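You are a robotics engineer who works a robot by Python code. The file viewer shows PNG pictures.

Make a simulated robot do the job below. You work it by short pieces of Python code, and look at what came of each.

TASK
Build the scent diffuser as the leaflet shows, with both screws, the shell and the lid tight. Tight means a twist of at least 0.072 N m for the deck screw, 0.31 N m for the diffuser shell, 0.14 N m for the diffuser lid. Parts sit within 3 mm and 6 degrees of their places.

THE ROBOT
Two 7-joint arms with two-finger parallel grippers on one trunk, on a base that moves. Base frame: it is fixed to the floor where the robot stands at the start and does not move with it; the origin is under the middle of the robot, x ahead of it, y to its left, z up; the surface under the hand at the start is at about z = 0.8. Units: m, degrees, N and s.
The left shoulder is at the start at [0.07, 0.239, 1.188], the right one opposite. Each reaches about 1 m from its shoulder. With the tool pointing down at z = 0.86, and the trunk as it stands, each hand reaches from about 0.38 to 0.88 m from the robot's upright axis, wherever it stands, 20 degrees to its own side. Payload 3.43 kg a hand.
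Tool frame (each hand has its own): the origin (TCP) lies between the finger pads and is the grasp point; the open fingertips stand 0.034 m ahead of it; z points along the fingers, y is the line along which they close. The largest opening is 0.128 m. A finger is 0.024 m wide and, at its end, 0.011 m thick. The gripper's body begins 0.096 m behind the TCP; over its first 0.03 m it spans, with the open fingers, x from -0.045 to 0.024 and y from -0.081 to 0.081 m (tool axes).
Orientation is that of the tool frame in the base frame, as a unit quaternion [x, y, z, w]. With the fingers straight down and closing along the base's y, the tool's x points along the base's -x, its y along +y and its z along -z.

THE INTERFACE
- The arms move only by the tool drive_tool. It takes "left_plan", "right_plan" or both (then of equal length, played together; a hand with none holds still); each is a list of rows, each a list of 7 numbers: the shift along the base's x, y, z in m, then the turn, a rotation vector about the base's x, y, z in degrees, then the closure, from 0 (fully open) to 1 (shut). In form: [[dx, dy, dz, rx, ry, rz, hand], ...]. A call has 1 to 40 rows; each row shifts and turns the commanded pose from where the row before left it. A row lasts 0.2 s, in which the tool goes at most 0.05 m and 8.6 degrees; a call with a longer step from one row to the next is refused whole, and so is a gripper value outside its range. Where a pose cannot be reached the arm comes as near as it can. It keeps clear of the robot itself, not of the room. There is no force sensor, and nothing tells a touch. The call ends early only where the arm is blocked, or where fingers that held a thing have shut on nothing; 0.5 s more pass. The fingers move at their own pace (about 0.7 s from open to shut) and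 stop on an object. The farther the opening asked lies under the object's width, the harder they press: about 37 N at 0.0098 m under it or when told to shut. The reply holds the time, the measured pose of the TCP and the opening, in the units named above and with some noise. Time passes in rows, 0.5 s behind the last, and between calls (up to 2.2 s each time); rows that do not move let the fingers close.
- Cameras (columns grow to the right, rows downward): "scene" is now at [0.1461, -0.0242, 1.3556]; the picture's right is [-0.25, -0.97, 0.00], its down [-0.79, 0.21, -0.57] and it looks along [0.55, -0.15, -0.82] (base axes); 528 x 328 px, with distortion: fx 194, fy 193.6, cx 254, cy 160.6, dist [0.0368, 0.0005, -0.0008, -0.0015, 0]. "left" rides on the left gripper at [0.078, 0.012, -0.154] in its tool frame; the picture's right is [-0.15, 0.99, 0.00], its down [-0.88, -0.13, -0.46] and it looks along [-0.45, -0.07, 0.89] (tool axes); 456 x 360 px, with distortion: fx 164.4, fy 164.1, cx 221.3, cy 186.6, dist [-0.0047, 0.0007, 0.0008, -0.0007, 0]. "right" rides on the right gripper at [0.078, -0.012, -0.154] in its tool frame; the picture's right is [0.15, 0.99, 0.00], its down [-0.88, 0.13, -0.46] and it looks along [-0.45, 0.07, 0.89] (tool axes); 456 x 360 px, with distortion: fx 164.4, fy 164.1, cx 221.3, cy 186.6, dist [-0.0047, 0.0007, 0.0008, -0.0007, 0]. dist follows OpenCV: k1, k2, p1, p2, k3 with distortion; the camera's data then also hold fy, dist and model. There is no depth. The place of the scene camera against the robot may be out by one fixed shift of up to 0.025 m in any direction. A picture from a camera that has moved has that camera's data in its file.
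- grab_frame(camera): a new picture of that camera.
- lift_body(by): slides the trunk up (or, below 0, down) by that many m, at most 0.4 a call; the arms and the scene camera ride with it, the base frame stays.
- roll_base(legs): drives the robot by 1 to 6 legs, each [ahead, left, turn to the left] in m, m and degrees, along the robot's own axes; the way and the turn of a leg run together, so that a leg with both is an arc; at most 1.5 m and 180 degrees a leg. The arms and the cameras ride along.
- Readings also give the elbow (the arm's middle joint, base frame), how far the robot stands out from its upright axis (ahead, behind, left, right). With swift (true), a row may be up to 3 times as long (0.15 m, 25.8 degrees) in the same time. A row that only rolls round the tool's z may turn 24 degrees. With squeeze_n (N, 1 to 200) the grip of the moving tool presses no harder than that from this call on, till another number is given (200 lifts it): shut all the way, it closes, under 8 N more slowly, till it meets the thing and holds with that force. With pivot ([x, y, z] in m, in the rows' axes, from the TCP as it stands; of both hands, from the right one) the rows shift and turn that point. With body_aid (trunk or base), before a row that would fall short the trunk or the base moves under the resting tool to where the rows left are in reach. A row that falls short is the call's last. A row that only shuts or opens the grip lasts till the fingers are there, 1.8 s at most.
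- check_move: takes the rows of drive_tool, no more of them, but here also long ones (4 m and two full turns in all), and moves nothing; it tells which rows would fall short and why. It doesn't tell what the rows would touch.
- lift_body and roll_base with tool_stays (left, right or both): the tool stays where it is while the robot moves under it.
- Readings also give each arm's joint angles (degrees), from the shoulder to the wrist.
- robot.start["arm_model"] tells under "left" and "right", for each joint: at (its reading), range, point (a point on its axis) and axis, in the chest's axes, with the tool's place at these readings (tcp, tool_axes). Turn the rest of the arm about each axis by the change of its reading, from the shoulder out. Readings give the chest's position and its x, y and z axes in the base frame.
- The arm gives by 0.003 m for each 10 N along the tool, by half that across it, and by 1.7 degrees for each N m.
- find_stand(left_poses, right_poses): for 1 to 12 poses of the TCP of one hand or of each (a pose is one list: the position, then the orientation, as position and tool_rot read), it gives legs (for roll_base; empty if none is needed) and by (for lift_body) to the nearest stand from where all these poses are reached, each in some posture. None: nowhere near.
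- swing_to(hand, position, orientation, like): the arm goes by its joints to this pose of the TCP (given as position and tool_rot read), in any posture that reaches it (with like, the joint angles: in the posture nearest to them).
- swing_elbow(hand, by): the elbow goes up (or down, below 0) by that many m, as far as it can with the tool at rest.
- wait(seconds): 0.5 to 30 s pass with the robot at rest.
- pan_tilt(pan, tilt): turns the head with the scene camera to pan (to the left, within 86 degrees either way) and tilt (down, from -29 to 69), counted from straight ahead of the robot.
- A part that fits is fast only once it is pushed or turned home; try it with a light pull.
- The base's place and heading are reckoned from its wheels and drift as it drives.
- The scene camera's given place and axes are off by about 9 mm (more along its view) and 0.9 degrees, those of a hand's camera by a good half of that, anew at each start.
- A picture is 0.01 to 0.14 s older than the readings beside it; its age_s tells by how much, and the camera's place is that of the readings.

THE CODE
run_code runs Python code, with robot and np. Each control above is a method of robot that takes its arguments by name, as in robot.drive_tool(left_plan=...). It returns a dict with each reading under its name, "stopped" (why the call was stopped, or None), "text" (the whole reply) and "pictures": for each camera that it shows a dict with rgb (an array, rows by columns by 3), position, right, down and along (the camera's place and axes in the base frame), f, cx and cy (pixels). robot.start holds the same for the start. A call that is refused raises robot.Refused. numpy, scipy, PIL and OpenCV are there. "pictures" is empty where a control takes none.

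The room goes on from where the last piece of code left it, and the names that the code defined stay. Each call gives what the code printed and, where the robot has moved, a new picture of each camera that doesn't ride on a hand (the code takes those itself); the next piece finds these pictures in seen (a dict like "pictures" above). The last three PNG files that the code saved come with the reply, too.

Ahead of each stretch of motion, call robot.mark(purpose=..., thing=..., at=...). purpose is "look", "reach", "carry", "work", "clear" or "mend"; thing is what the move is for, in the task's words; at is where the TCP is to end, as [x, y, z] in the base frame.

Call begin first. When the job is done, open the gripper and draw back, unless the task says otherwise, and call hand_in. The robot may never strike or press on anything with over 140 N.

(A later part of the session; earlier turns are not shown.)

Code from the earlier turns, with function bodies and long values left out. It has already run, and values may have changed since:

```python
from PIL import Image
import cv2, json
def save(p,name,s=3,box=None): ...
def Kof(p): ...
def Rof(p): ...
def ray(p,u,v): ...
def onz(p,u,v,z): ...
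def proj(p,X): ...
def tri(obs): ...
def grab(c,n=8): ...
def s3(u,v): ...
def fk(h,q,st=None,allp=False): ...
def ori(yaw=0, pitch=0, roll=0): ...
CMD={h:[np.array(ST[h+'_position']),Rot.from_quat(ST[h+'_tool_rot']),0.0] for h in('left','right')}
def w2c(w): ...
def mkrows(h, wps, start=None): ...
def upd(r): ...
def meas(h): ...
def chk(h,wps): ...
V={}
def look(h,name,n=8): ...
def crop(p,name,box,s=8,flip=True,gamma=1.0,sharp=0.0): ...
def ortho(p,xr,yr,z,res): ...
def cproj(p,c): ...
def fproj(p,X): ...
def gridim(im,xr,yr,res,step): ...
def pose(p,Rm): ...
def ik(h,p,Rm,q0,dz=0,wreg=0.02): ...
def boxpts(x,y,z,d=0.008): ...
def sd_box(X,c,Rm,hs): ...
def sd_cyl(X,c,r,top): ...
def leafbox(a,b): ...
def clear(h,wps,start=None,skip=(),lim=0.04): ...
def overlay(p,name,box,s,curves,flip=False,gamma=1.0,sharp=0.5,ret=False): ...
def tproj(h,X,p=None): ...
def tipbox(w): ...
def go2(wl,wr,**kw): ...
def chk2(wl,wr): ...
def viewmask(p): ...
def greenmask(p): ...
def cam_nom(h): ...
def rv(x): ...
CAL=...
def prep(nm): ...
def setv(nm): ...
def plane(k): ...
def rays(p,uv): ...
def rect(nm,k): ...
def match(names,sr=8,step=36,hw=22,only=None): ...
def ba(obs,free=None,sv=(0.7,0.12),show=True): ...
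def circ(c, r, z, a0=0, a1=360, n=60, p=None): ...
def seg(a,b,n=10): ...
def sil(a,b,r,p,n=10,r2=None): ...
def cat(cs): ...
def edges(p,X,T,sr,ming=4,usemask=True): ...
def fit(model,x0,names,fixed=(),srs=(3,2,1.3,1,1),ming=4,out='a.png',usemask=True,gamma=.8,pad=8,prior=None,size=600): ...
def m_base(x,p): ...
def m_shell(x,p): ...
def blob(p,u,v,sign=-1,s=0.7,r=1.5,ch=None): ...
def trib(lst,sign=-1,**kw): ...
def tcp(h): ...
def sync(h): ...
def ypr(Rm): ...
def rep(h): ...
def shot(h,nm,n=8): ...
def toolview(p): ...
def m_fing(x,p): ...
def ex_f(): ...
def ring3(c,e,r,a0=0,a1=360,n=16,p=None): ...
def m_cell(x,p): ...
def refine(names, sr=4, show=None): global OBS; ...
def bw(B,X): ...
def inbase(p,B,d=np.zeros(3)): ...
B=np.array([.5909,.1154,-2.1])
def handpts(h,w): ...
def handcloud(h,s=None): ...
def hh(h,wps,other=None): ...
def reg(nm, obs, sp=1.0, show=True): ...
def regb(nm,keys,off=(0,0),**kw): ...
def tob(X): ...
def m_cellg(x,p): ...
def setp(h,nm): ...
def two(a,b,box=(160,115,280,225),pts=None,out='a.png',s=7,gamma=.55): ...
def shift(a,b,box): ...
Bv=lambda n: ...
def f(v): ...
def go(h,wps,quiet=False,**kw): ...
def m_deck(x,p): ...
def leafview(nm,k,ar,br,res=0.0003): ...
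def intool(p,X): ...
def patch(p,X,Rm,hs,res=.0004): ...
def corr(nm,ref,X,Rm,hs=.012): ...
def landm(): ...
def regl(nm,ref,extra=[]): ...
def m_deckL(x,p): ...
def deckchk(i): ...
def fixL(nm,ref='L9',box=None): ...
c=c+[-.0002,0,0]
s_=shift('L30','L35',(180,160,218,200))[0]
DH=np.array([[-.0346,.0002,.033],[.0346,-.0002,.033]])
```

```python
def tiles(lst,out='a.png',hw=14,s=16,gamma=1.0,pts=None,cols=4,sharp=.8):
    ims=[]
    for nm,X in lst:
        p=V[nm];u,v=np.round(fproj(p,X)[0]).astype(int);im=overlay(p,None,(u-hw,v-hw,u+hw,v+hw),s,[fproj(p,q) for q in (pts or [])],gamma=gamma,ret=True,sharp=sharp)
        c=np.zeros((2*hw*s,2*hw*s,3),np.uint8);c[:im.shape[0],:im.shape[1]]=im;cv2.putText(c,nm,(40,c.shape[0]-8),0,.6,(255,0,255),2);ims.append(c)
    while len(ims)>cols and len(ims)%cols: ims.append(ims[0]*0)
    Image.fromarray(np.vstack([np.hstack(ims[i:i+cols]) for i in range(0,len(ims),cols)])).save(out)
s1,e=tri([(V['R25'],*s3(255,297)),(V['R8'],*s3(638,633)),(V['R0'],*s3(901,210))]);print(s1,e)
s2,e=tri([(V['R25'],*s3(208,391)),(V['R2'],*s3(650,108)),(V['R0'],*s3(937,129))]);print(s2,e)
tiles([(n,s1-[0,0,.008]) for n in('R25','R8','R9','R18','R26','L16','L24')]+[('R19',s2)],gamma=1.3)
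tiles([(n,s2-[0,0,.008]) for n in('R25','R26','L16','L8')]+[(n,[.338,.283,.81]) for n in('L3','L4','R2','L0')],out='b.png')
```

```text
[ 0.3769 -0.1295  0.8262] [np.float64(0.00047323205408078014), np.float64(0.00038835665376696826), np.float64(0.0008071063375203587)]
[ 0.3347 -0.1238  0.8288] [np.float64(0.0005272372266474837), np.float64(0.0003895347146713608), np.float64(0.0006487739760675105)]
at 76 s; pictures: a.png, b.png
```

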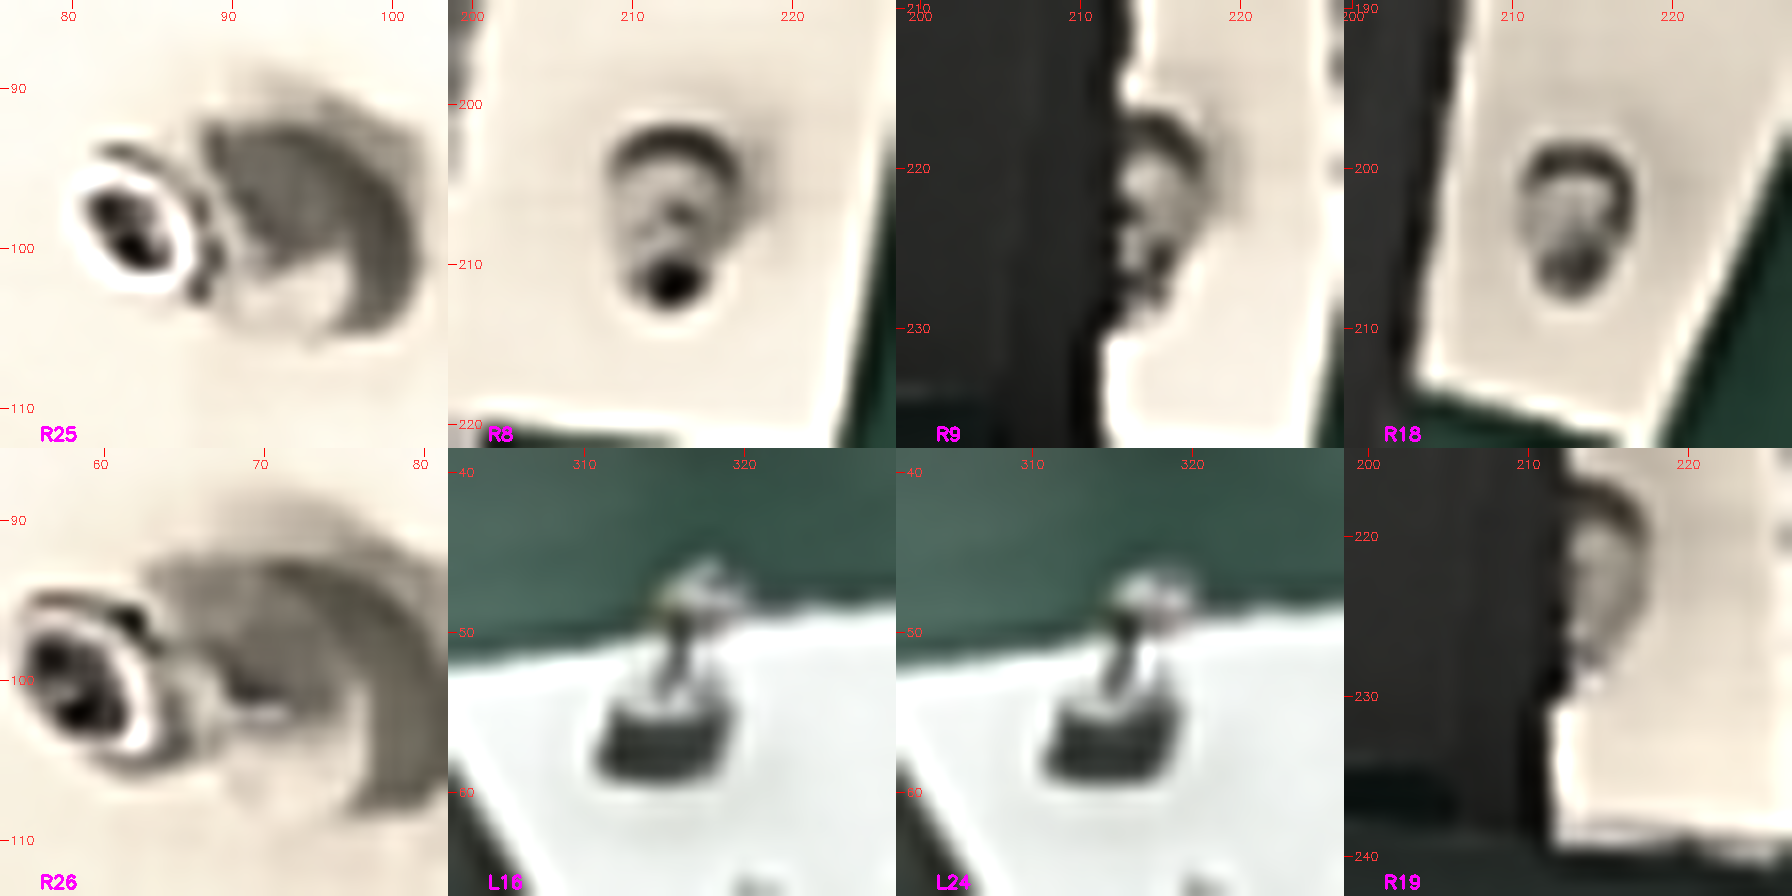

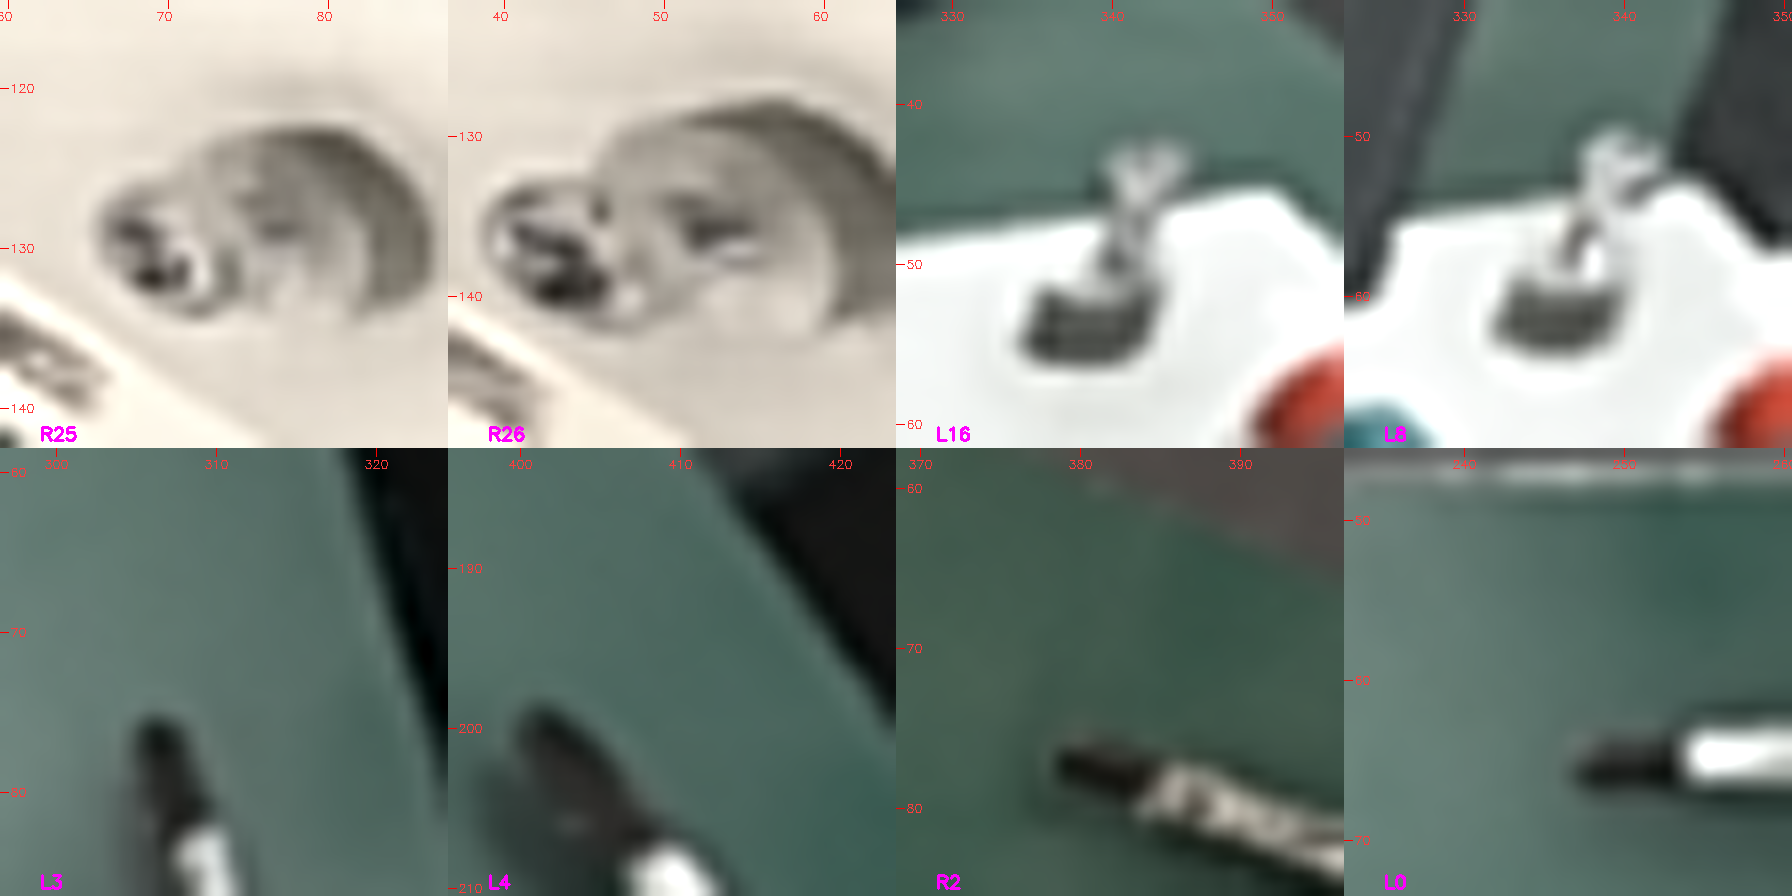

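```python
s1,e=tri([(V['R25'],83.3,98.8),(V['R26'],58.2,100.2),(V['R8'],212.3,211),(V['R18'],213.7,206.3),(V['L24'],317.6,46.9)]);print(s1,np.round(e,4))
s2,e=tri([(V['R25'],69,130.2),(V['R26'],42.7,137.2),(V['L16'],342.1,43.6),(V['L8'],339.6,51)]);print(s2,np.round(e,4))
sync('right')
S1=np.array([.3775,-.1288])
wr=[dict(p=[.58,.105,.955],n=1),dict(p=[0.535,0.065,0.975],R=ori(-158),n=2,c=w2c(.04)),dict(p=[0.39,-0.115,0.93],R=ori(-178),n=6,c=w2c(.022)),dict(p=[*S1,0.875],R=ori(-182),n=3)]
clear('right',wr+[dict(p=[*S1,.8575])])
robot.mark(purpose='reach',thing='first deck screw',at=[*S1,0.8575])
go('right',wr)
shot('right','R37');shot('left','L37');fixL('L37')
tiles([('R37',s1-[0,0,.004]),('L37',s1-[0,0,.004]),('R37',s2-[0,0,.004])],pts=[s1,s2]);print(V['R37']['tcp'])
```

```text
[ 0.3766 -0.1292  0.828 ] [0.0003 0.0004 0.0004 0.0003 0.0009]
[ 0.3346 -0.1237  0.8282] [0.0002 0.0005 0.0012 0.0008]
right 13 rows; near: {'neck': (0.039, 'finger', 1), 'tray': (-0.012, 'finger', 12), 'table': (0.023, 'finger', 12)}
right t 79.3 pos [ 0.3793 -0.127   0.876 ] err mm [1.8 1.8 1. ] [1.9 1.8 1.7] rot err [0.2  0.19 0.19] w 0.0216 q [44.6, 63.3, -76.8, 132.1, -123.4, 82.7, 70.4] stopped None
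base rim moved px (array([-0.09,  0.05]), 0.978)
[ 0.3793 -0.127   0.876 ]
at 79 s; pictures: scene, a.png
```

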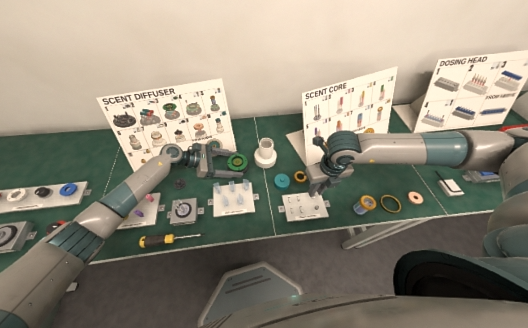

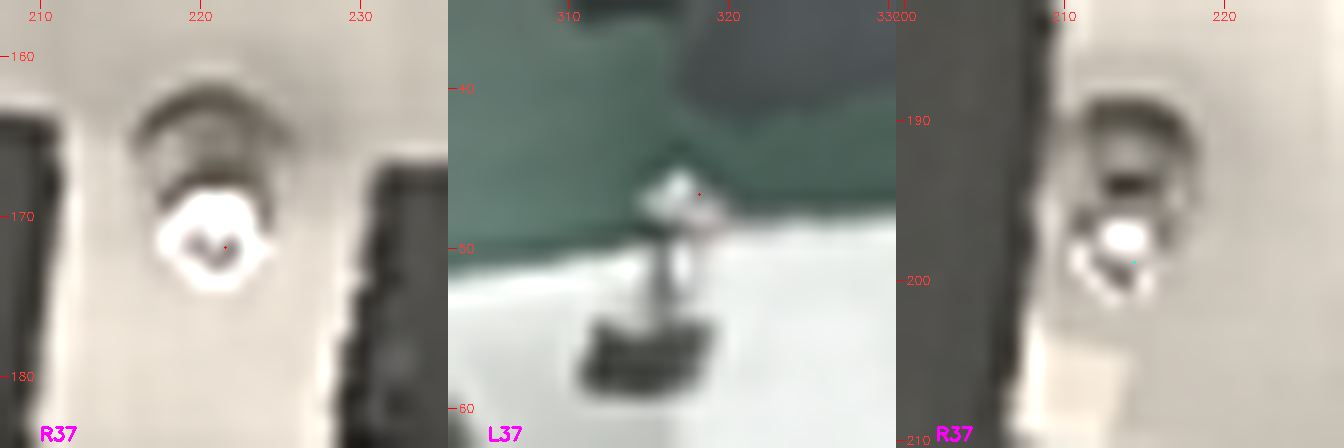

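```python
h1=onz(V['R37'],220.7,171.5,.8278);print(h1)
sync('right')
go('right',[dict(p=[h1[0],h1[1],.866],R=ori(-182),n=2),dict(p=[h1[0],h1[1],.8565],n=2)])
shot('right','R38');shot('left','L38');fixL('L38')
go('right',[dict(c=1,n=1)],squeeze_n=15)
shot('right','R39');shot('left','L39');fixL('L39')
tiles([(n,s1-[0,0,.004]) for n in('R38','L38','R39','L39')],pts=[h1])
```

```text
[ 0.3771 -0.128   0.8278]
right t 80.4 pos [ 0.3768 -0.1294  0.8567] err mm [-0.3 -1.3  0.2] [-0.7  0.1  0.6] rot err [0.08 0.12 0.22] w 0.0216 q [42.7, 62.8, -77.5, 130.5, -125.6, 80.9, 69.9] stopped None
base rim moved px (array([-0.08,  0.05]), 0.977)
right t 82.2 pos [ 0.3767 -0.1284  0.8588] err mm [-0.3 -0.3  2.3] [-0.5  0.2  0.9] rot err [0.03 0.05 0.2 ] w 0.0081 q [42.7, 62.8, -77.5, 130.6, -125.8, 81.1, 70.1] stopped None
base rim moved px (array([-0.08,  0.07]), 0.978)
at 82 s; pictures: scene, a.png
```

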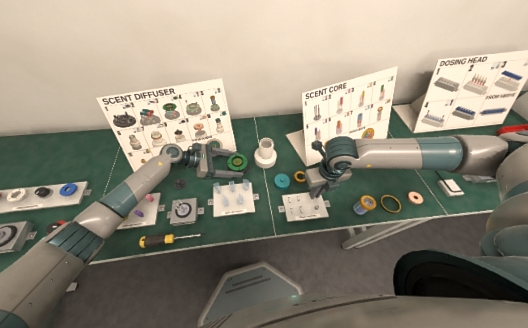

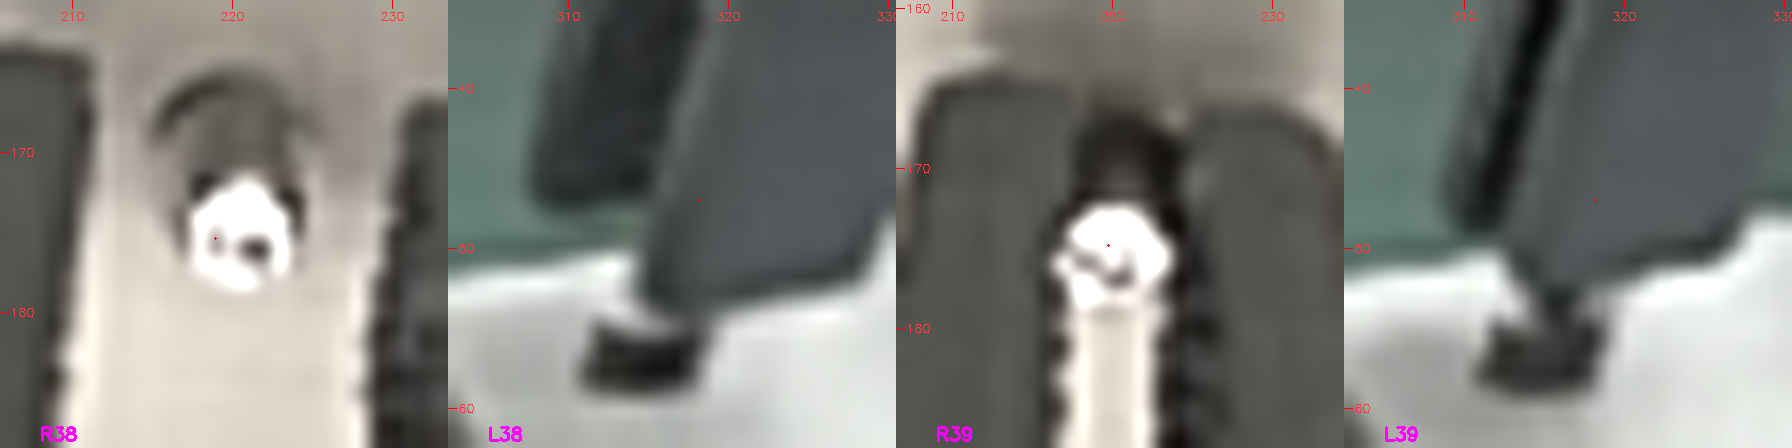

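```python
HA=bw(B,[-.0344,-.0001,.033])[0];HB=bw(B,[.0346,-.0004,.033])[0]
p0=CMD['right'][0]
wr=[dict(p=p0+[0,0,.015],n=2),dict(p=p0+[0.005,0.01,.06],n=2),dict(p=[0.53,0.08,0.975],n=7),dict(p=[*HA[:2],0.955],n=2)]
clear('right',wr);hh('right',wr+[dict(p=[*HA[:2],0.875])])
robot.mark(purpose='carry',thing='first deck screw',at=[*HA[:2],0.877])
go('right',wr)
def pair(i,ref='R24'):
    shot('right','R%s'%i);shot('left','L%s'%i);fixL('L%s'%i);regl('R%s'%i,ref);return V['R%s'%i]
p=pair(40)
def tw(p,X): return p['tcp']+np.atleast_2d(X)@p['Rt'].T
ax=tw(p,[[0,0,z] for z in np.arange(.029,.0495,.002)])
tiles([(n,ax[5]) for n in('R40','L40')],pts=[ax],hw=25,gamma=.8);print(tob(p['tcp']))
```

```text
right 13 rows; near: {'tray': (-0.009, 'finger', 0), 'table': (0.026, 'finger', 0)}
hand-hand [0.249 0.253 0.258 0.257 0.225 0.195 0.167 0.144 0.126 0.113 0.105 0.083
 0.061 0.034 0.002]
right t 85.7 pos [0.5548 0.1186 0.9557] err mm [-1.7  1.1  0.7] [-1.3  0.9  0.3] rot err [-0.17 -0.02  0.12] w 0.008 q [65.8, 23.6, -78.0, 103.5, -111.6, 96.8, 78.1] stopped None
base rim moved px (array([-0.03,  0.05]), 0.992)
reg R40 [ 0.49 -0.87  0.21 -0.02 -0.02 -0.02] res px [ 0.06 -0.01 -0.03 -0.06  0.02  0.06] tcp [0.5553 0.1177 0.9559]
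[-35.608    0.1291 155.6051]
at 86 s; pictures: scene, a.png
```

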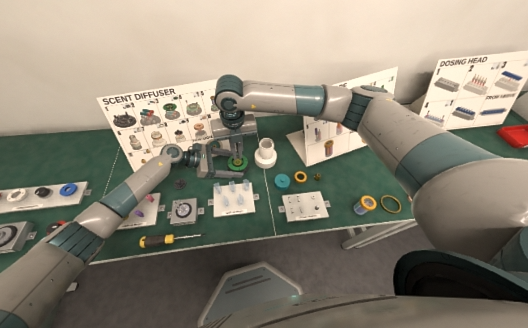

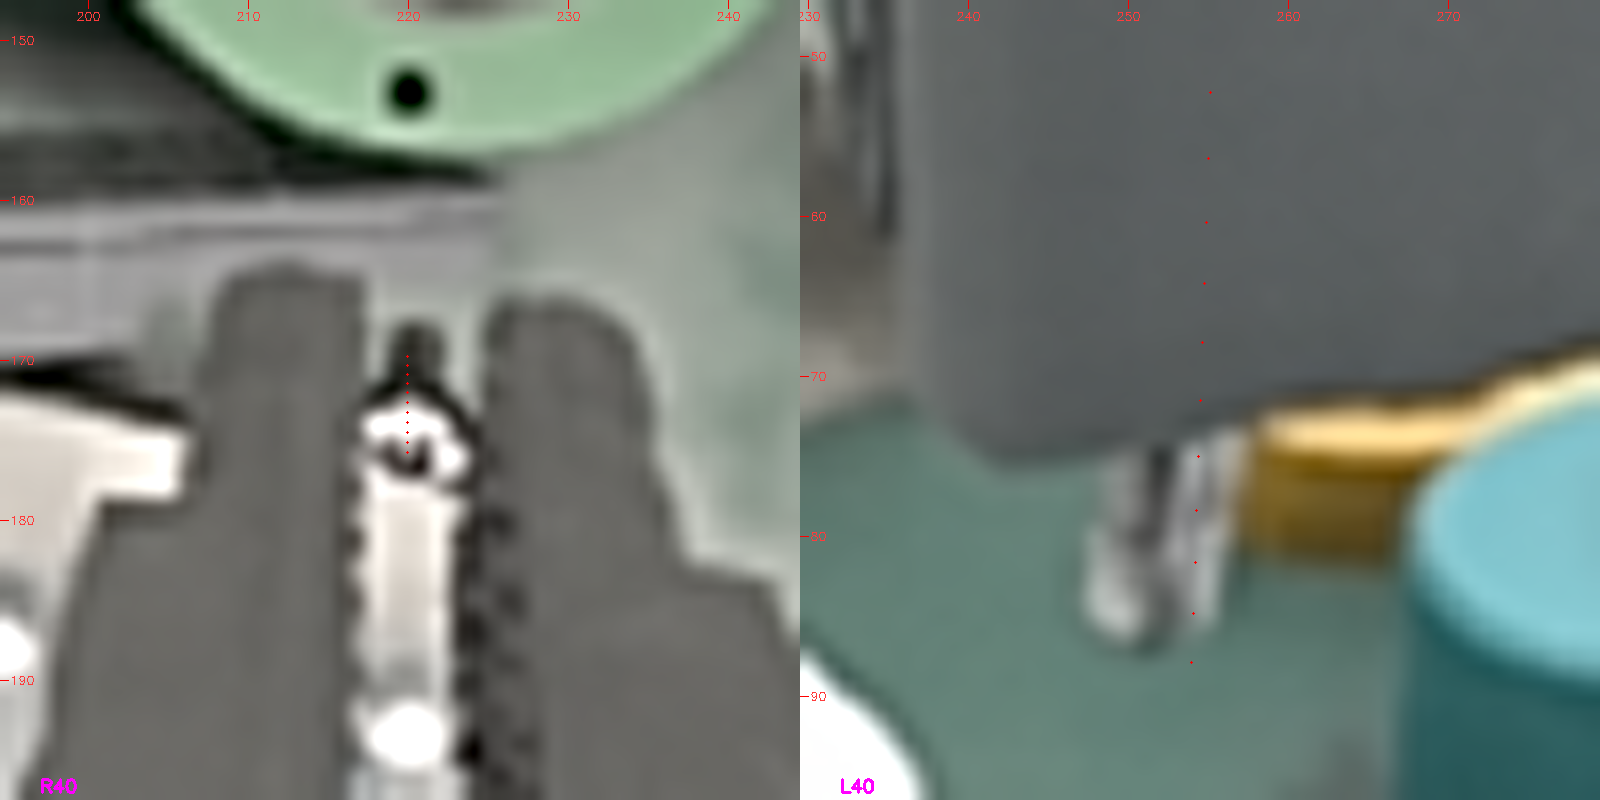

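```python
def m_shank(x,p):
    t=np.array([x['x'],x['y'],x['z']]);e=np.array([np.tan(np.radians(x['ax'])),np.tan(np.radians(x['ay'])),1]);e/=np.linalg.norm(e)
    return sil(t+e*.001,t+e*(.0065 if p['hand']=='left' else .005),x['r'],p,10)+[ring3(t,e,x['r']-.0002,-45,45,6,p)]
t=tri([(V['L40'],251.1,85.3),(V['R40'],220.6,169.2)]);print(t,intool(p,t[0]))
x=fit(m_shank,dict(zip('xyz',t[0]),ax=-4,ay=0,r=.002),['R40','L40'],usemask=False,srs=(1,.8,.8),prior=dict(ay=2),fixed=('ay',));print(intool(p,[x['x'],x['y'],x['z']]))
hd=onz(p,220.3,175.0,p['tcp'][2]-.0298);print(intool(p,hd))
```

```text
(array([0.5571, 0.1169, 0.9087]), [np.float64(0.00016551908995013213), np.float64(0.00016551908995028562)]) [[0.0017 0.0006 0.0472]]
fit x=0.5575(0.2), y=0.1170(0.1), z=0.9092(0.2), ax=-6.5290(2.6), r=0.0022(0.1) med res 0.1 n 49
[[0.0022 0.0005 0.0467]]
[[0.0007 0.0003 0.0298]]
at 86 s; pictures: a.png
```

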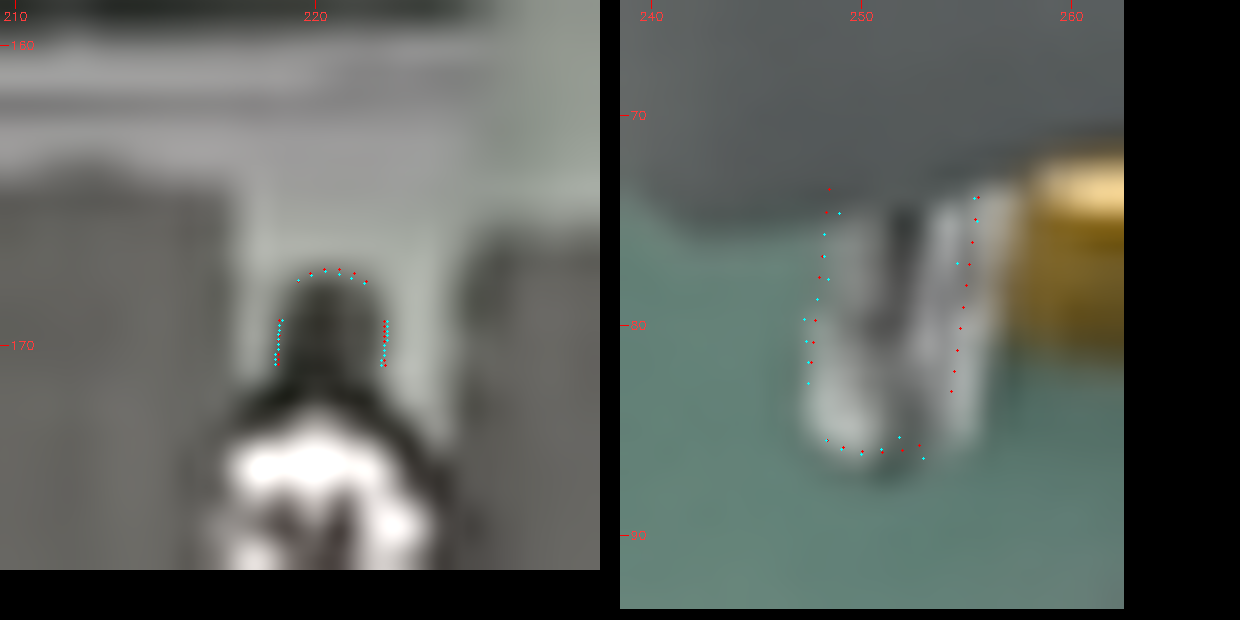

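```python
TIP=np.array([.0017,.0005,.0472]);Rs=ori(-182,4)
sync('right');setp('right','R40')
tg=HA+[0,0,.003]-Rs.apply(TIP)
go('right',[dict(p=tg+[0,0,.012],R=Rs,n=3),dict(p=tg,n=3)])
p=pair(41)
ax=tw(p,[TIP]);tiles([(n,HA+[0,0,.003]) for n in('R41','L41')],pts=[ax,HA],hw=25,gamma=.8);print(tob(ax),tob(HA))
```

```text
right t 87.3 pos [0.5576 0.1163 0.8835] err mm [-0.5 -1.6  0. ] [-0.6 -1.1  1.1] rot err [ 0.01 -0.06 -0.26] w 0.008 q [60.9, 22.3, -80.1, 95.3, -113.3, 91.7, 72.7] stopped None
base rim moved px (array([-0.07,  0.05]), 0.995)
reg R41 [-0.55  0.31 -0.09  0.    0.01  0.01] res px [-0.02  0.02] tcp [0.5571 0.1166 0.8834]
[[-35.3784  -1.4147  35.9133]] [-34.4  -0.1  33. ]
at 87 s; pictures: scene, a.png
```

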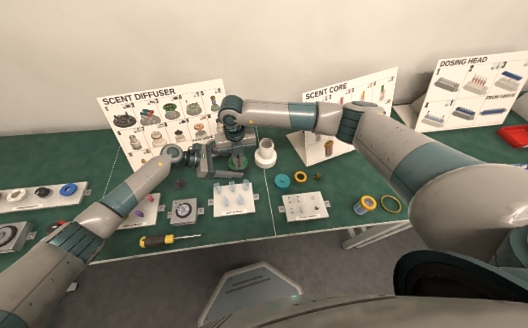

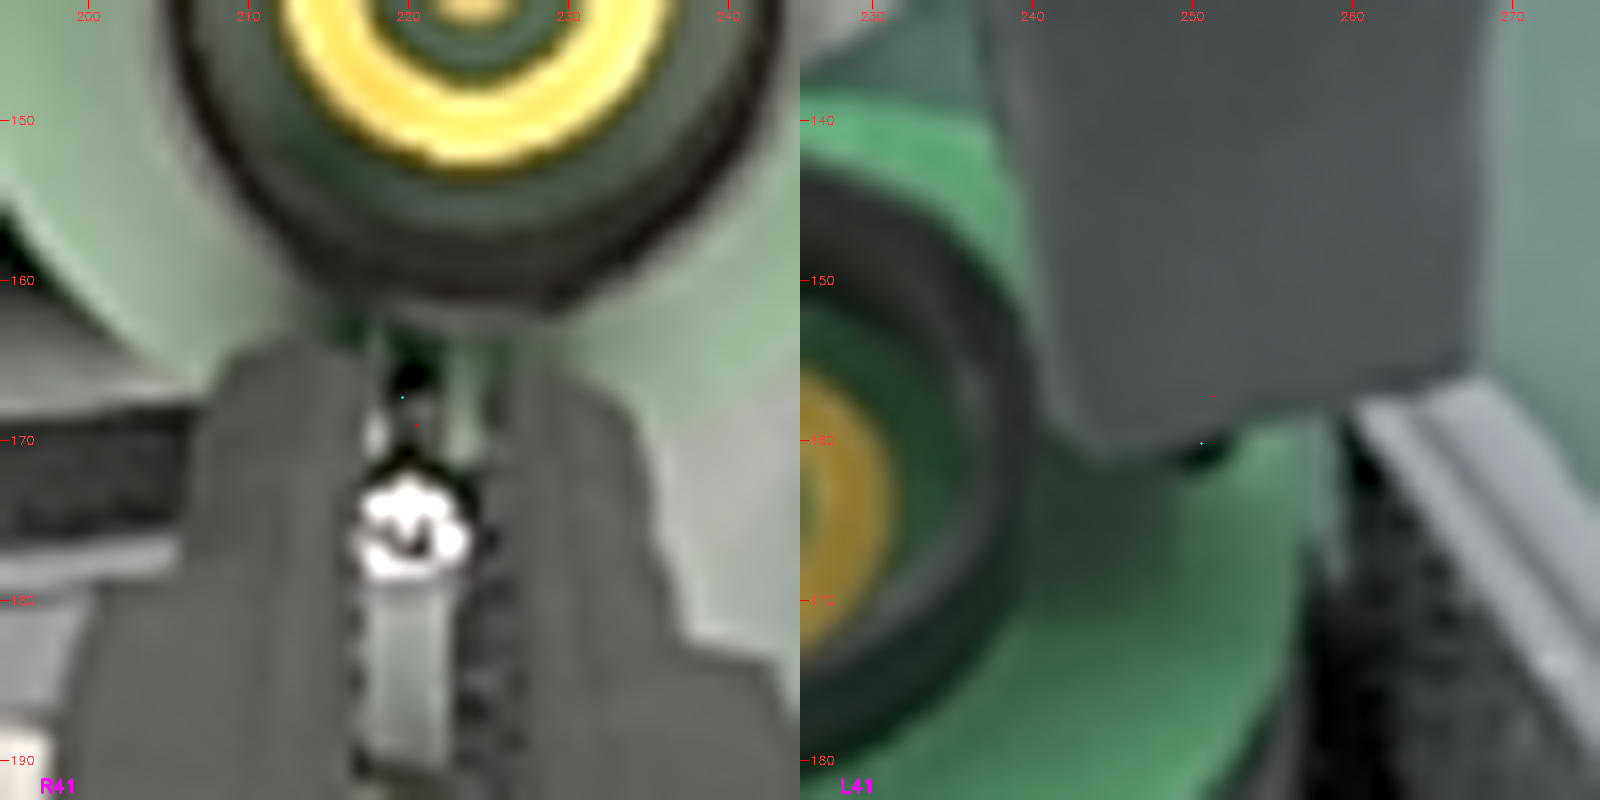

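```python
def m_gold(x,p): return [circ((x['x'],x['y']),x['r1'],x['z'],n=40),circ((x['x'],x['y']),x['r2'],x['z'],n=30)]
GD=fit(m_gold,dict(x=B[0],y=B[1],z=.8333,r1=.0145,r2=.008),['R36','L36'],srs=(1.5,1,1),out=None);print(tob([GD['x'],GD['y'],GD['z']]))
def regd(nm,holes=(),ref='R24'):
    CAL[nm]=np.zeros(6);setv(nm);p=V[nm];x=fit(m_gold,GD,[nm],fixed=('z',),srs=(2,1,1),out=None,usemask=False)
    o=[(np.array([GD['x'],GD['y'],GD['z']]),*fproj(p,[x['x'],x['y'],x['z']])[0],.07)]
    for H in holes: o.append((H,*blob(p,*fproj(p,H)[0],-1,s=1,r=2),.12))
    regl(nm,ref,o)
regd('R41',[HB]);print(tob(tw(p,TIP)))
regd('R40',[HA,HB]);t=tri([(V['L40'],251.1,85.3),(V['R40'],220.5,169.2)]);print(t,intool(V['R40'],t[0]))
```

```text
fit x=0.5911(0.1), y=0.1159(0.1), z=0.8334(0.2), r1=0.0144(0.1), r2=0.0086(0.1) med res 0.1 n 141
[ 0.2643 -0.398  33.0594]
fit x=0.5919(0.1), y=0.1151(0.1), r1=0.0142(0.1), r2=0.0087(0.1) med res 0.08 n 74
reg R41 [-1.11  0.81 -0.6  -0.02 -0.1  -0.04] res px [ 0.41 -0.48  0.03 -0.14 -0.24  0.56] tcp [0.5565 0.1171 0.8829]
[[-35.864   -0.954   35.4021]]
fit x=0.5907(0.1), y=0.1166(0.1), r1=0.0143(0.1), r2=0.0086(0.1) med res 0.01 n 74
reg R40 [ 0.45 -0.59  0.39 -0.02  0.01 -0.09] res px [ 0.16 -0.08  0.09 -0.02  0.13  0.06 -0.01 -0.07 -0.05  0.24 -0.08 -0.02] tcp [0.5553 0.118  0.9561]
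(array([0.5571, 0.1173, 0.9089]), [np.float64(0.0002423379399013538), np.float64(0.00024233793990121916)]) [[0.0018 0.0005 0.0472]]
at 87 s; pictures: none, as the robot has not moved
```

```python
regd('R41');print(tob(tw(p,TIP)));setp('right','R41')
d=HA+[0,0,.0012]-tw(p,TIP)[0];print(d)
go('right',[dict(p=CMD['right'][0]+d,n=2)])
p=pair(42);regd('R42');print(tob(tw(p,TIP)))
tiles([(n,HA+[0,0,.003]) for n in('R42','L42')],pts=[tw(p,TIP),HA],hw=25,gamma=.8)
```

```text
fit x=0.5919(0.1), y=0.1151(0.1), r1=0.0142(0.1), r2=0.0087(0.1) med res 0.08 n 74
reg R41 [-0.63  0.8   0.28 -0.01 -0.   -0.08] res px [ 0.25  0.02 -0.04  0.  ] tcp [0.557  0.1171 0.8838]
[[-35.4664  -0.943   36.2755]]
[ 0.0011  0.0008 -0.0021]
right t 88.1 pos [0.5568 0.1184 0.8815] err mm [-1.3  0.5 -0.2] [ 0.6 -0.1 -0.3] rot err [ 0.06  0.07 -0.25] w 0.008 q [60.8, 22.1, -80.2, 94.8, -113.4, 91.5, 72.5] stopped None
base rim moved px (array([-0.1 ,  0.01]), 0.995)
reg R42 [ 1.68 -0.87  0.25 -0.01 -0.03 -0.02] res px [ 0.04 -0.05] tcp [0.5585 0.1175 0.8818]
fit x=0.5896(0.1), y=0.1165(0.1), r1=0.0143(0.1), r2=0.0087(0.1) med res 0.02 n 74
reg R42 [ 1.65 -0.52  0.38 -0.02 -0.03 -0.08] res px [ 0.24 -0.04 -0.03 -0.  ] tcp [0.5584 0.1179 0.8819]
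[[-34.1356  -0.0596  34.3821]]
at 88 s; pictures: scene, a.png
```

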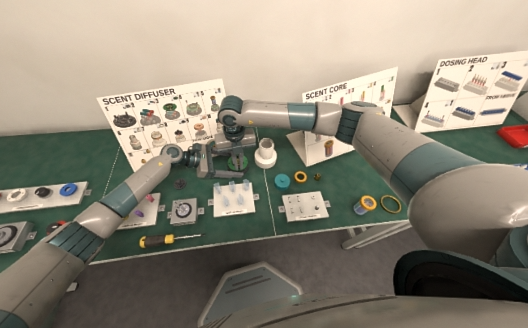

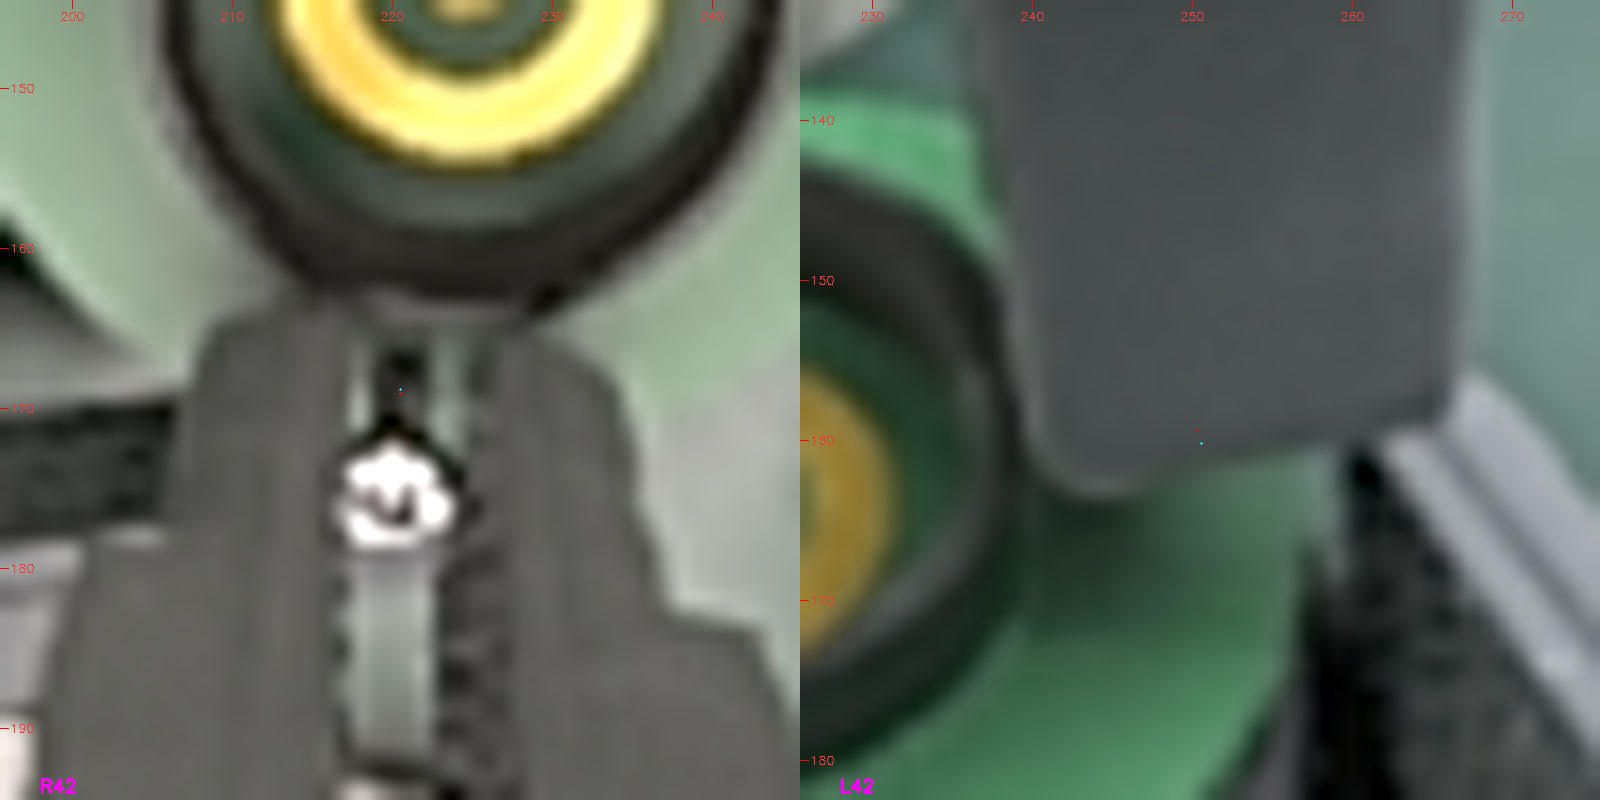

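```python
setp('right','R42')
go('right',[dict(p=CMD['right'][0]+[-.0001,0,-.0048],n=4)])
p=pair(43);regd('R43');print(tob(tw(p,TIP)),'head in hand',shift('R42','R43',(215,171,226,180)),'deck',shift('L42','L43',(180,160,232,200)),'finger',shift('L42','L43',(235,125,275,160)))
tiles([(n,HA+[0,0,.003]) for n in('R43','L43')],pts=[tw(p,TIP),HA],hw=25,gamma=.8)
```

```text
right t 89.1 pos [0.5576 0.1168 0.8772] err mm [-0.8 -1.1  0.1] [1.5 0.3 0.4] rot err [-0.04  0.05 -0.21] w 0.008 q [60.5, 22.1, -80.3, 94.6, -113.7, 91.1, 72.3] stopped None
base rim moved px (array([-0.12,  0.04]), 0.996)
reg R43 [ 0.41  0.16  0.04  0.   -0.01  0.  ] res px [-0.   -0.01] tcp [0.558  0.117  0.8772]
fit x=0.5910(0.1), y=0.1153(0.1), r1=0.0143(0.1), r2=0.0087(0.1) med res 0.09 n 74
reg R43 [ 0.32  0.64  0.47 -0.02 -0.02 -0.08] res px [ 0.25 -0.01 -0.04  0.  ] tcp [0.5579 0.1174 0.8776]
[[-34.6571  -0.6111  30.1405]] head in hand (array([-0.01, -0.04]), 0.985) deck (array([0.01, 0.02]), 0.999) finger (array([0.43, 1.19]), 0.978)
at 89 s; pictures: scene, a.png
```

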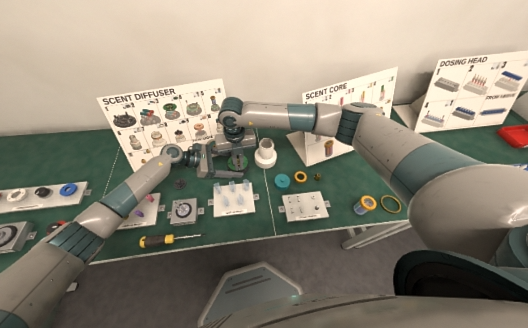

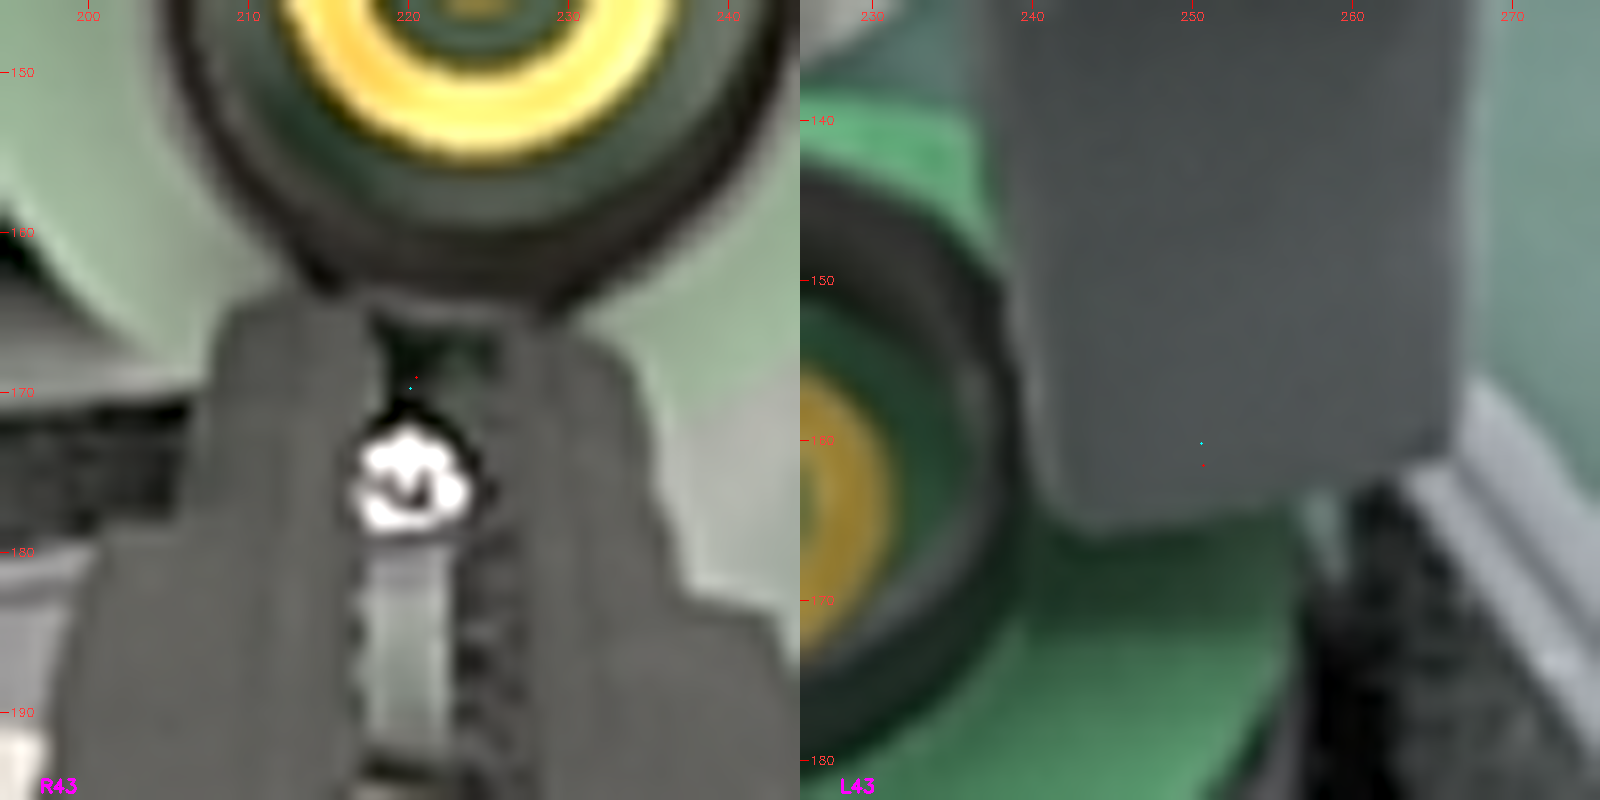

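```python
go('right',[dict(p=CMD['right'][0]+[0.0001,.0006,0],n=1),dict(p=CMD['right'][0]+[0.0001,.0006,-.003],n=3)])
p=pair(44);regd('R44');print(tob(tw(p,TIP)),'head in hand',shift('R42','R44',(215,171,226,180)),'deck',shift('L42','L44',(180,160,232,200)),CMD['right'][0])
tiles([(n,HA+[0,0,.003]) for n in('R44','L44')],pts=[tw(p,TIP),HA],hw=25,gamma=.8)
```

```text
right t 90.3 pos [0.5576 0.1169 0.8735] err mm [-0.8 -1.6 -0.6] [-0.1  0.7 -0.1] rot err [-0.14  0.15 -0.19] w 0.008 q [60.3, 21.9, -80.5, 93.9, -113.8, 90.9, 72.0] stopped None
base rim moved px (array([-0.07,  0.02]), 0.99)
reg R44 [ 0.49  0.83  0.01  0.01 -0.01  0.02] res px [-0.03 -0.02] tcp [0.5581 0.1178 0.8735]
fit x=0.5910(0.1), y=0.1149(0.1), r1=0.0142(0.1), r2=0.0086(0.1) med res 0.02 n 74
reg R44 [ 0.35  1.06  0.67  0.   -0.02 -0.02] res px [ 0.08 -0.05 -0.02  0.01] tcp [0.5579 0.118  0.8741]
[[-34.7028  -0.1421  26.6228]] head in hand (array([ 0.03, -0.02]), 0.964) deck (array([-0.04,  0.29]), 0.993) [0.5584 0.1185 0.8741]
at 90 s; pictures: scene, a.png
```

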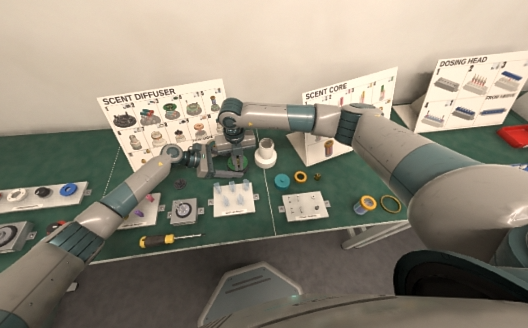

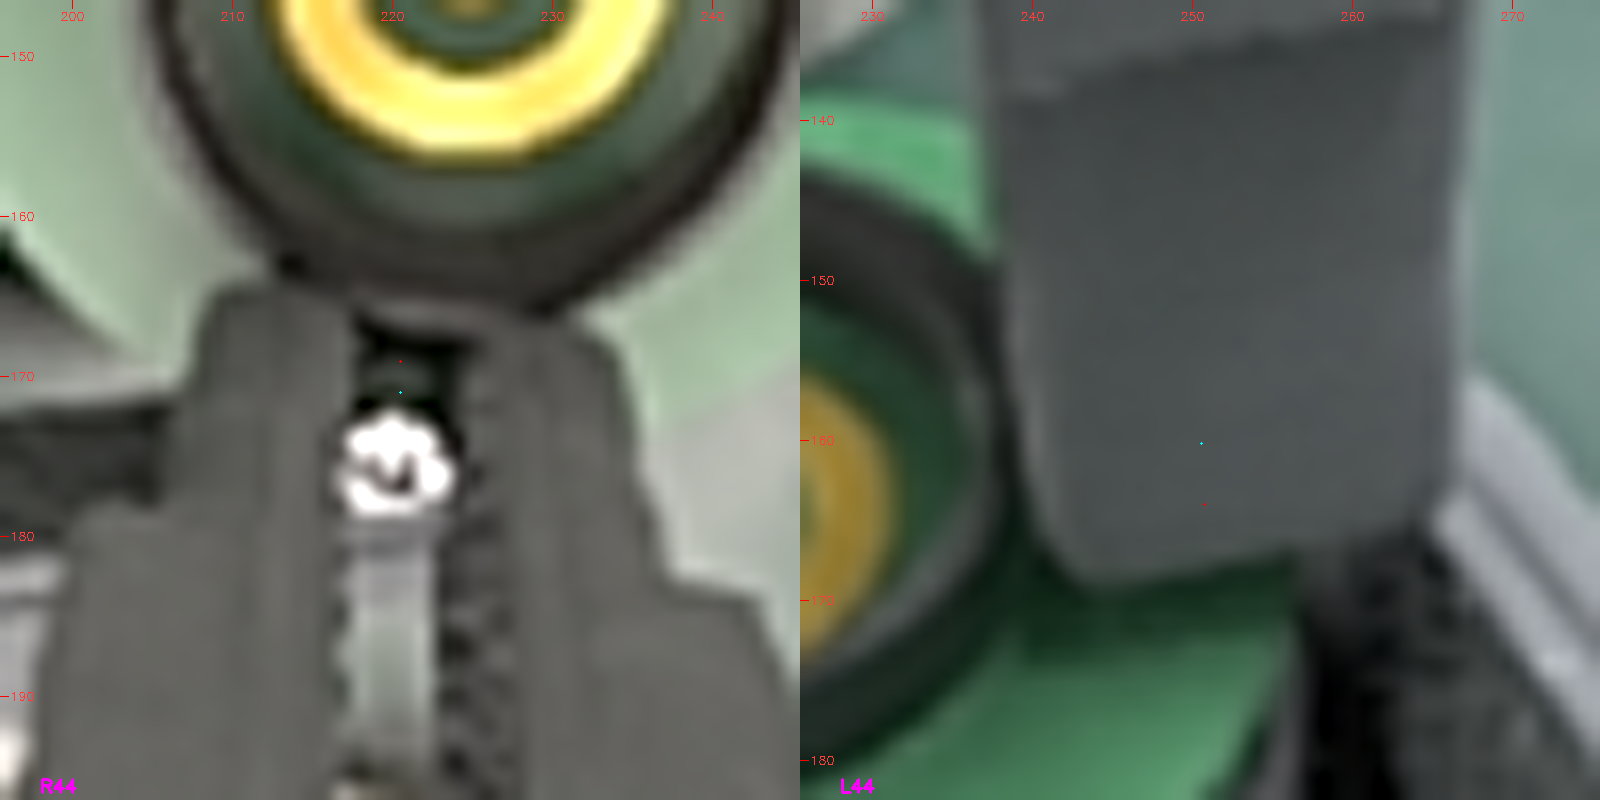

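```python
go('right',[dict(p=CMD['right'][0]+[0,0,-.002],n=2)])
p=pair(45);regd('R45');print(tob(tw(p,TIP)),'head in hand',shift('R42','R45',(215,171,226,180)))
c=CMD['right'][0].copy()
robot.mark(purpose='clear',thing='first deck screw',at=[c[0],c[1],0.92])
go('right',[dict(c=w2c(.016),n=1),dict(p=c+[0.0005,0,.016],n=2),dict(p=c+[0,-.003,.045],R=ori(-182,1),n=2,c=w2c(.02))])
p=pair(46);regd('R46',[HB])
tiles([(n,HA+[0,0,.003]) for n in('R46','L46')],pts=[[HA+[0,0,z] for z in(0,.003,.006,.009,.012)]],hw=18,s=22,gamma=.9)
```

```text
right t 90.9 pos [0.5574 0.1179 0.8728] err mm [-1.  -0.6  0.7] [-1.7  0.7 -1.1] rot err [-0.21  0.06 -0.34] w 0.008 q [60.2, 21.9, -80.6, 93.9, -114.0, 90.7, 72.0] stopped None
base rim moved px (array([-0.09,  0.04]), 0.997)
reg R45 [ 0.37  0.36  0.02  0.   -0.    0.01] res px [-0.01 -0.01] tcp [0.5578 0.1182 0.8728]
fit x=0.5907(0.1), y=0.1157(0.1), r1=0.0143(0.1), r2=0.0087(0.1) med res 0.1 n 74
reg R45 [ 0.42  0.14 -0.24  0.01  0.    0.05] res px [-0.13 -0.01  0.02 -0.  ] tcp [0.5578 0.118  0.8726]
[[-34.7499  -0.1592  25.0754]] head in hand (array([ 0.01, -0.06]), 0.958)
right t 92.8 pos [0.5587 0.1159 0.9168] err mm [ 0.3  0.4 -0.3] [0.4 1.  0.8] rot err [-0.07 -0.06 -0.26] w 0.0193 q [63.0, 23.3, -79.2, 99.9, -113.8, 93.7, 75.7] stopped None
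base rim moved px (array([0.01, 0.03]), 0.995)
reg R46 [ 0.57  0.05  0.72  0.01 -0.01 -0.04] res px [ 0.03  0.09 -0.05 -0.12  0.03  0.04] tcp [0.5593 0.1159 0.9175]
fit x=0.5909(0.1), y=0.1166(0.1), r1=0.0143(0.1), r2=0.0086(0.1) med res 0.09 n 74
reg R46 [ 0.41 -0.66  1.56  0.04 -0.05  0.09] res px [-0.3   0.08 -0.12 -0.23 -0.14 -0.01  0.11 -0.09 -0.05  0.32] tcp [0.5591 0.1152 0.9184]
at 93 s; pictures: scene, a.png
```

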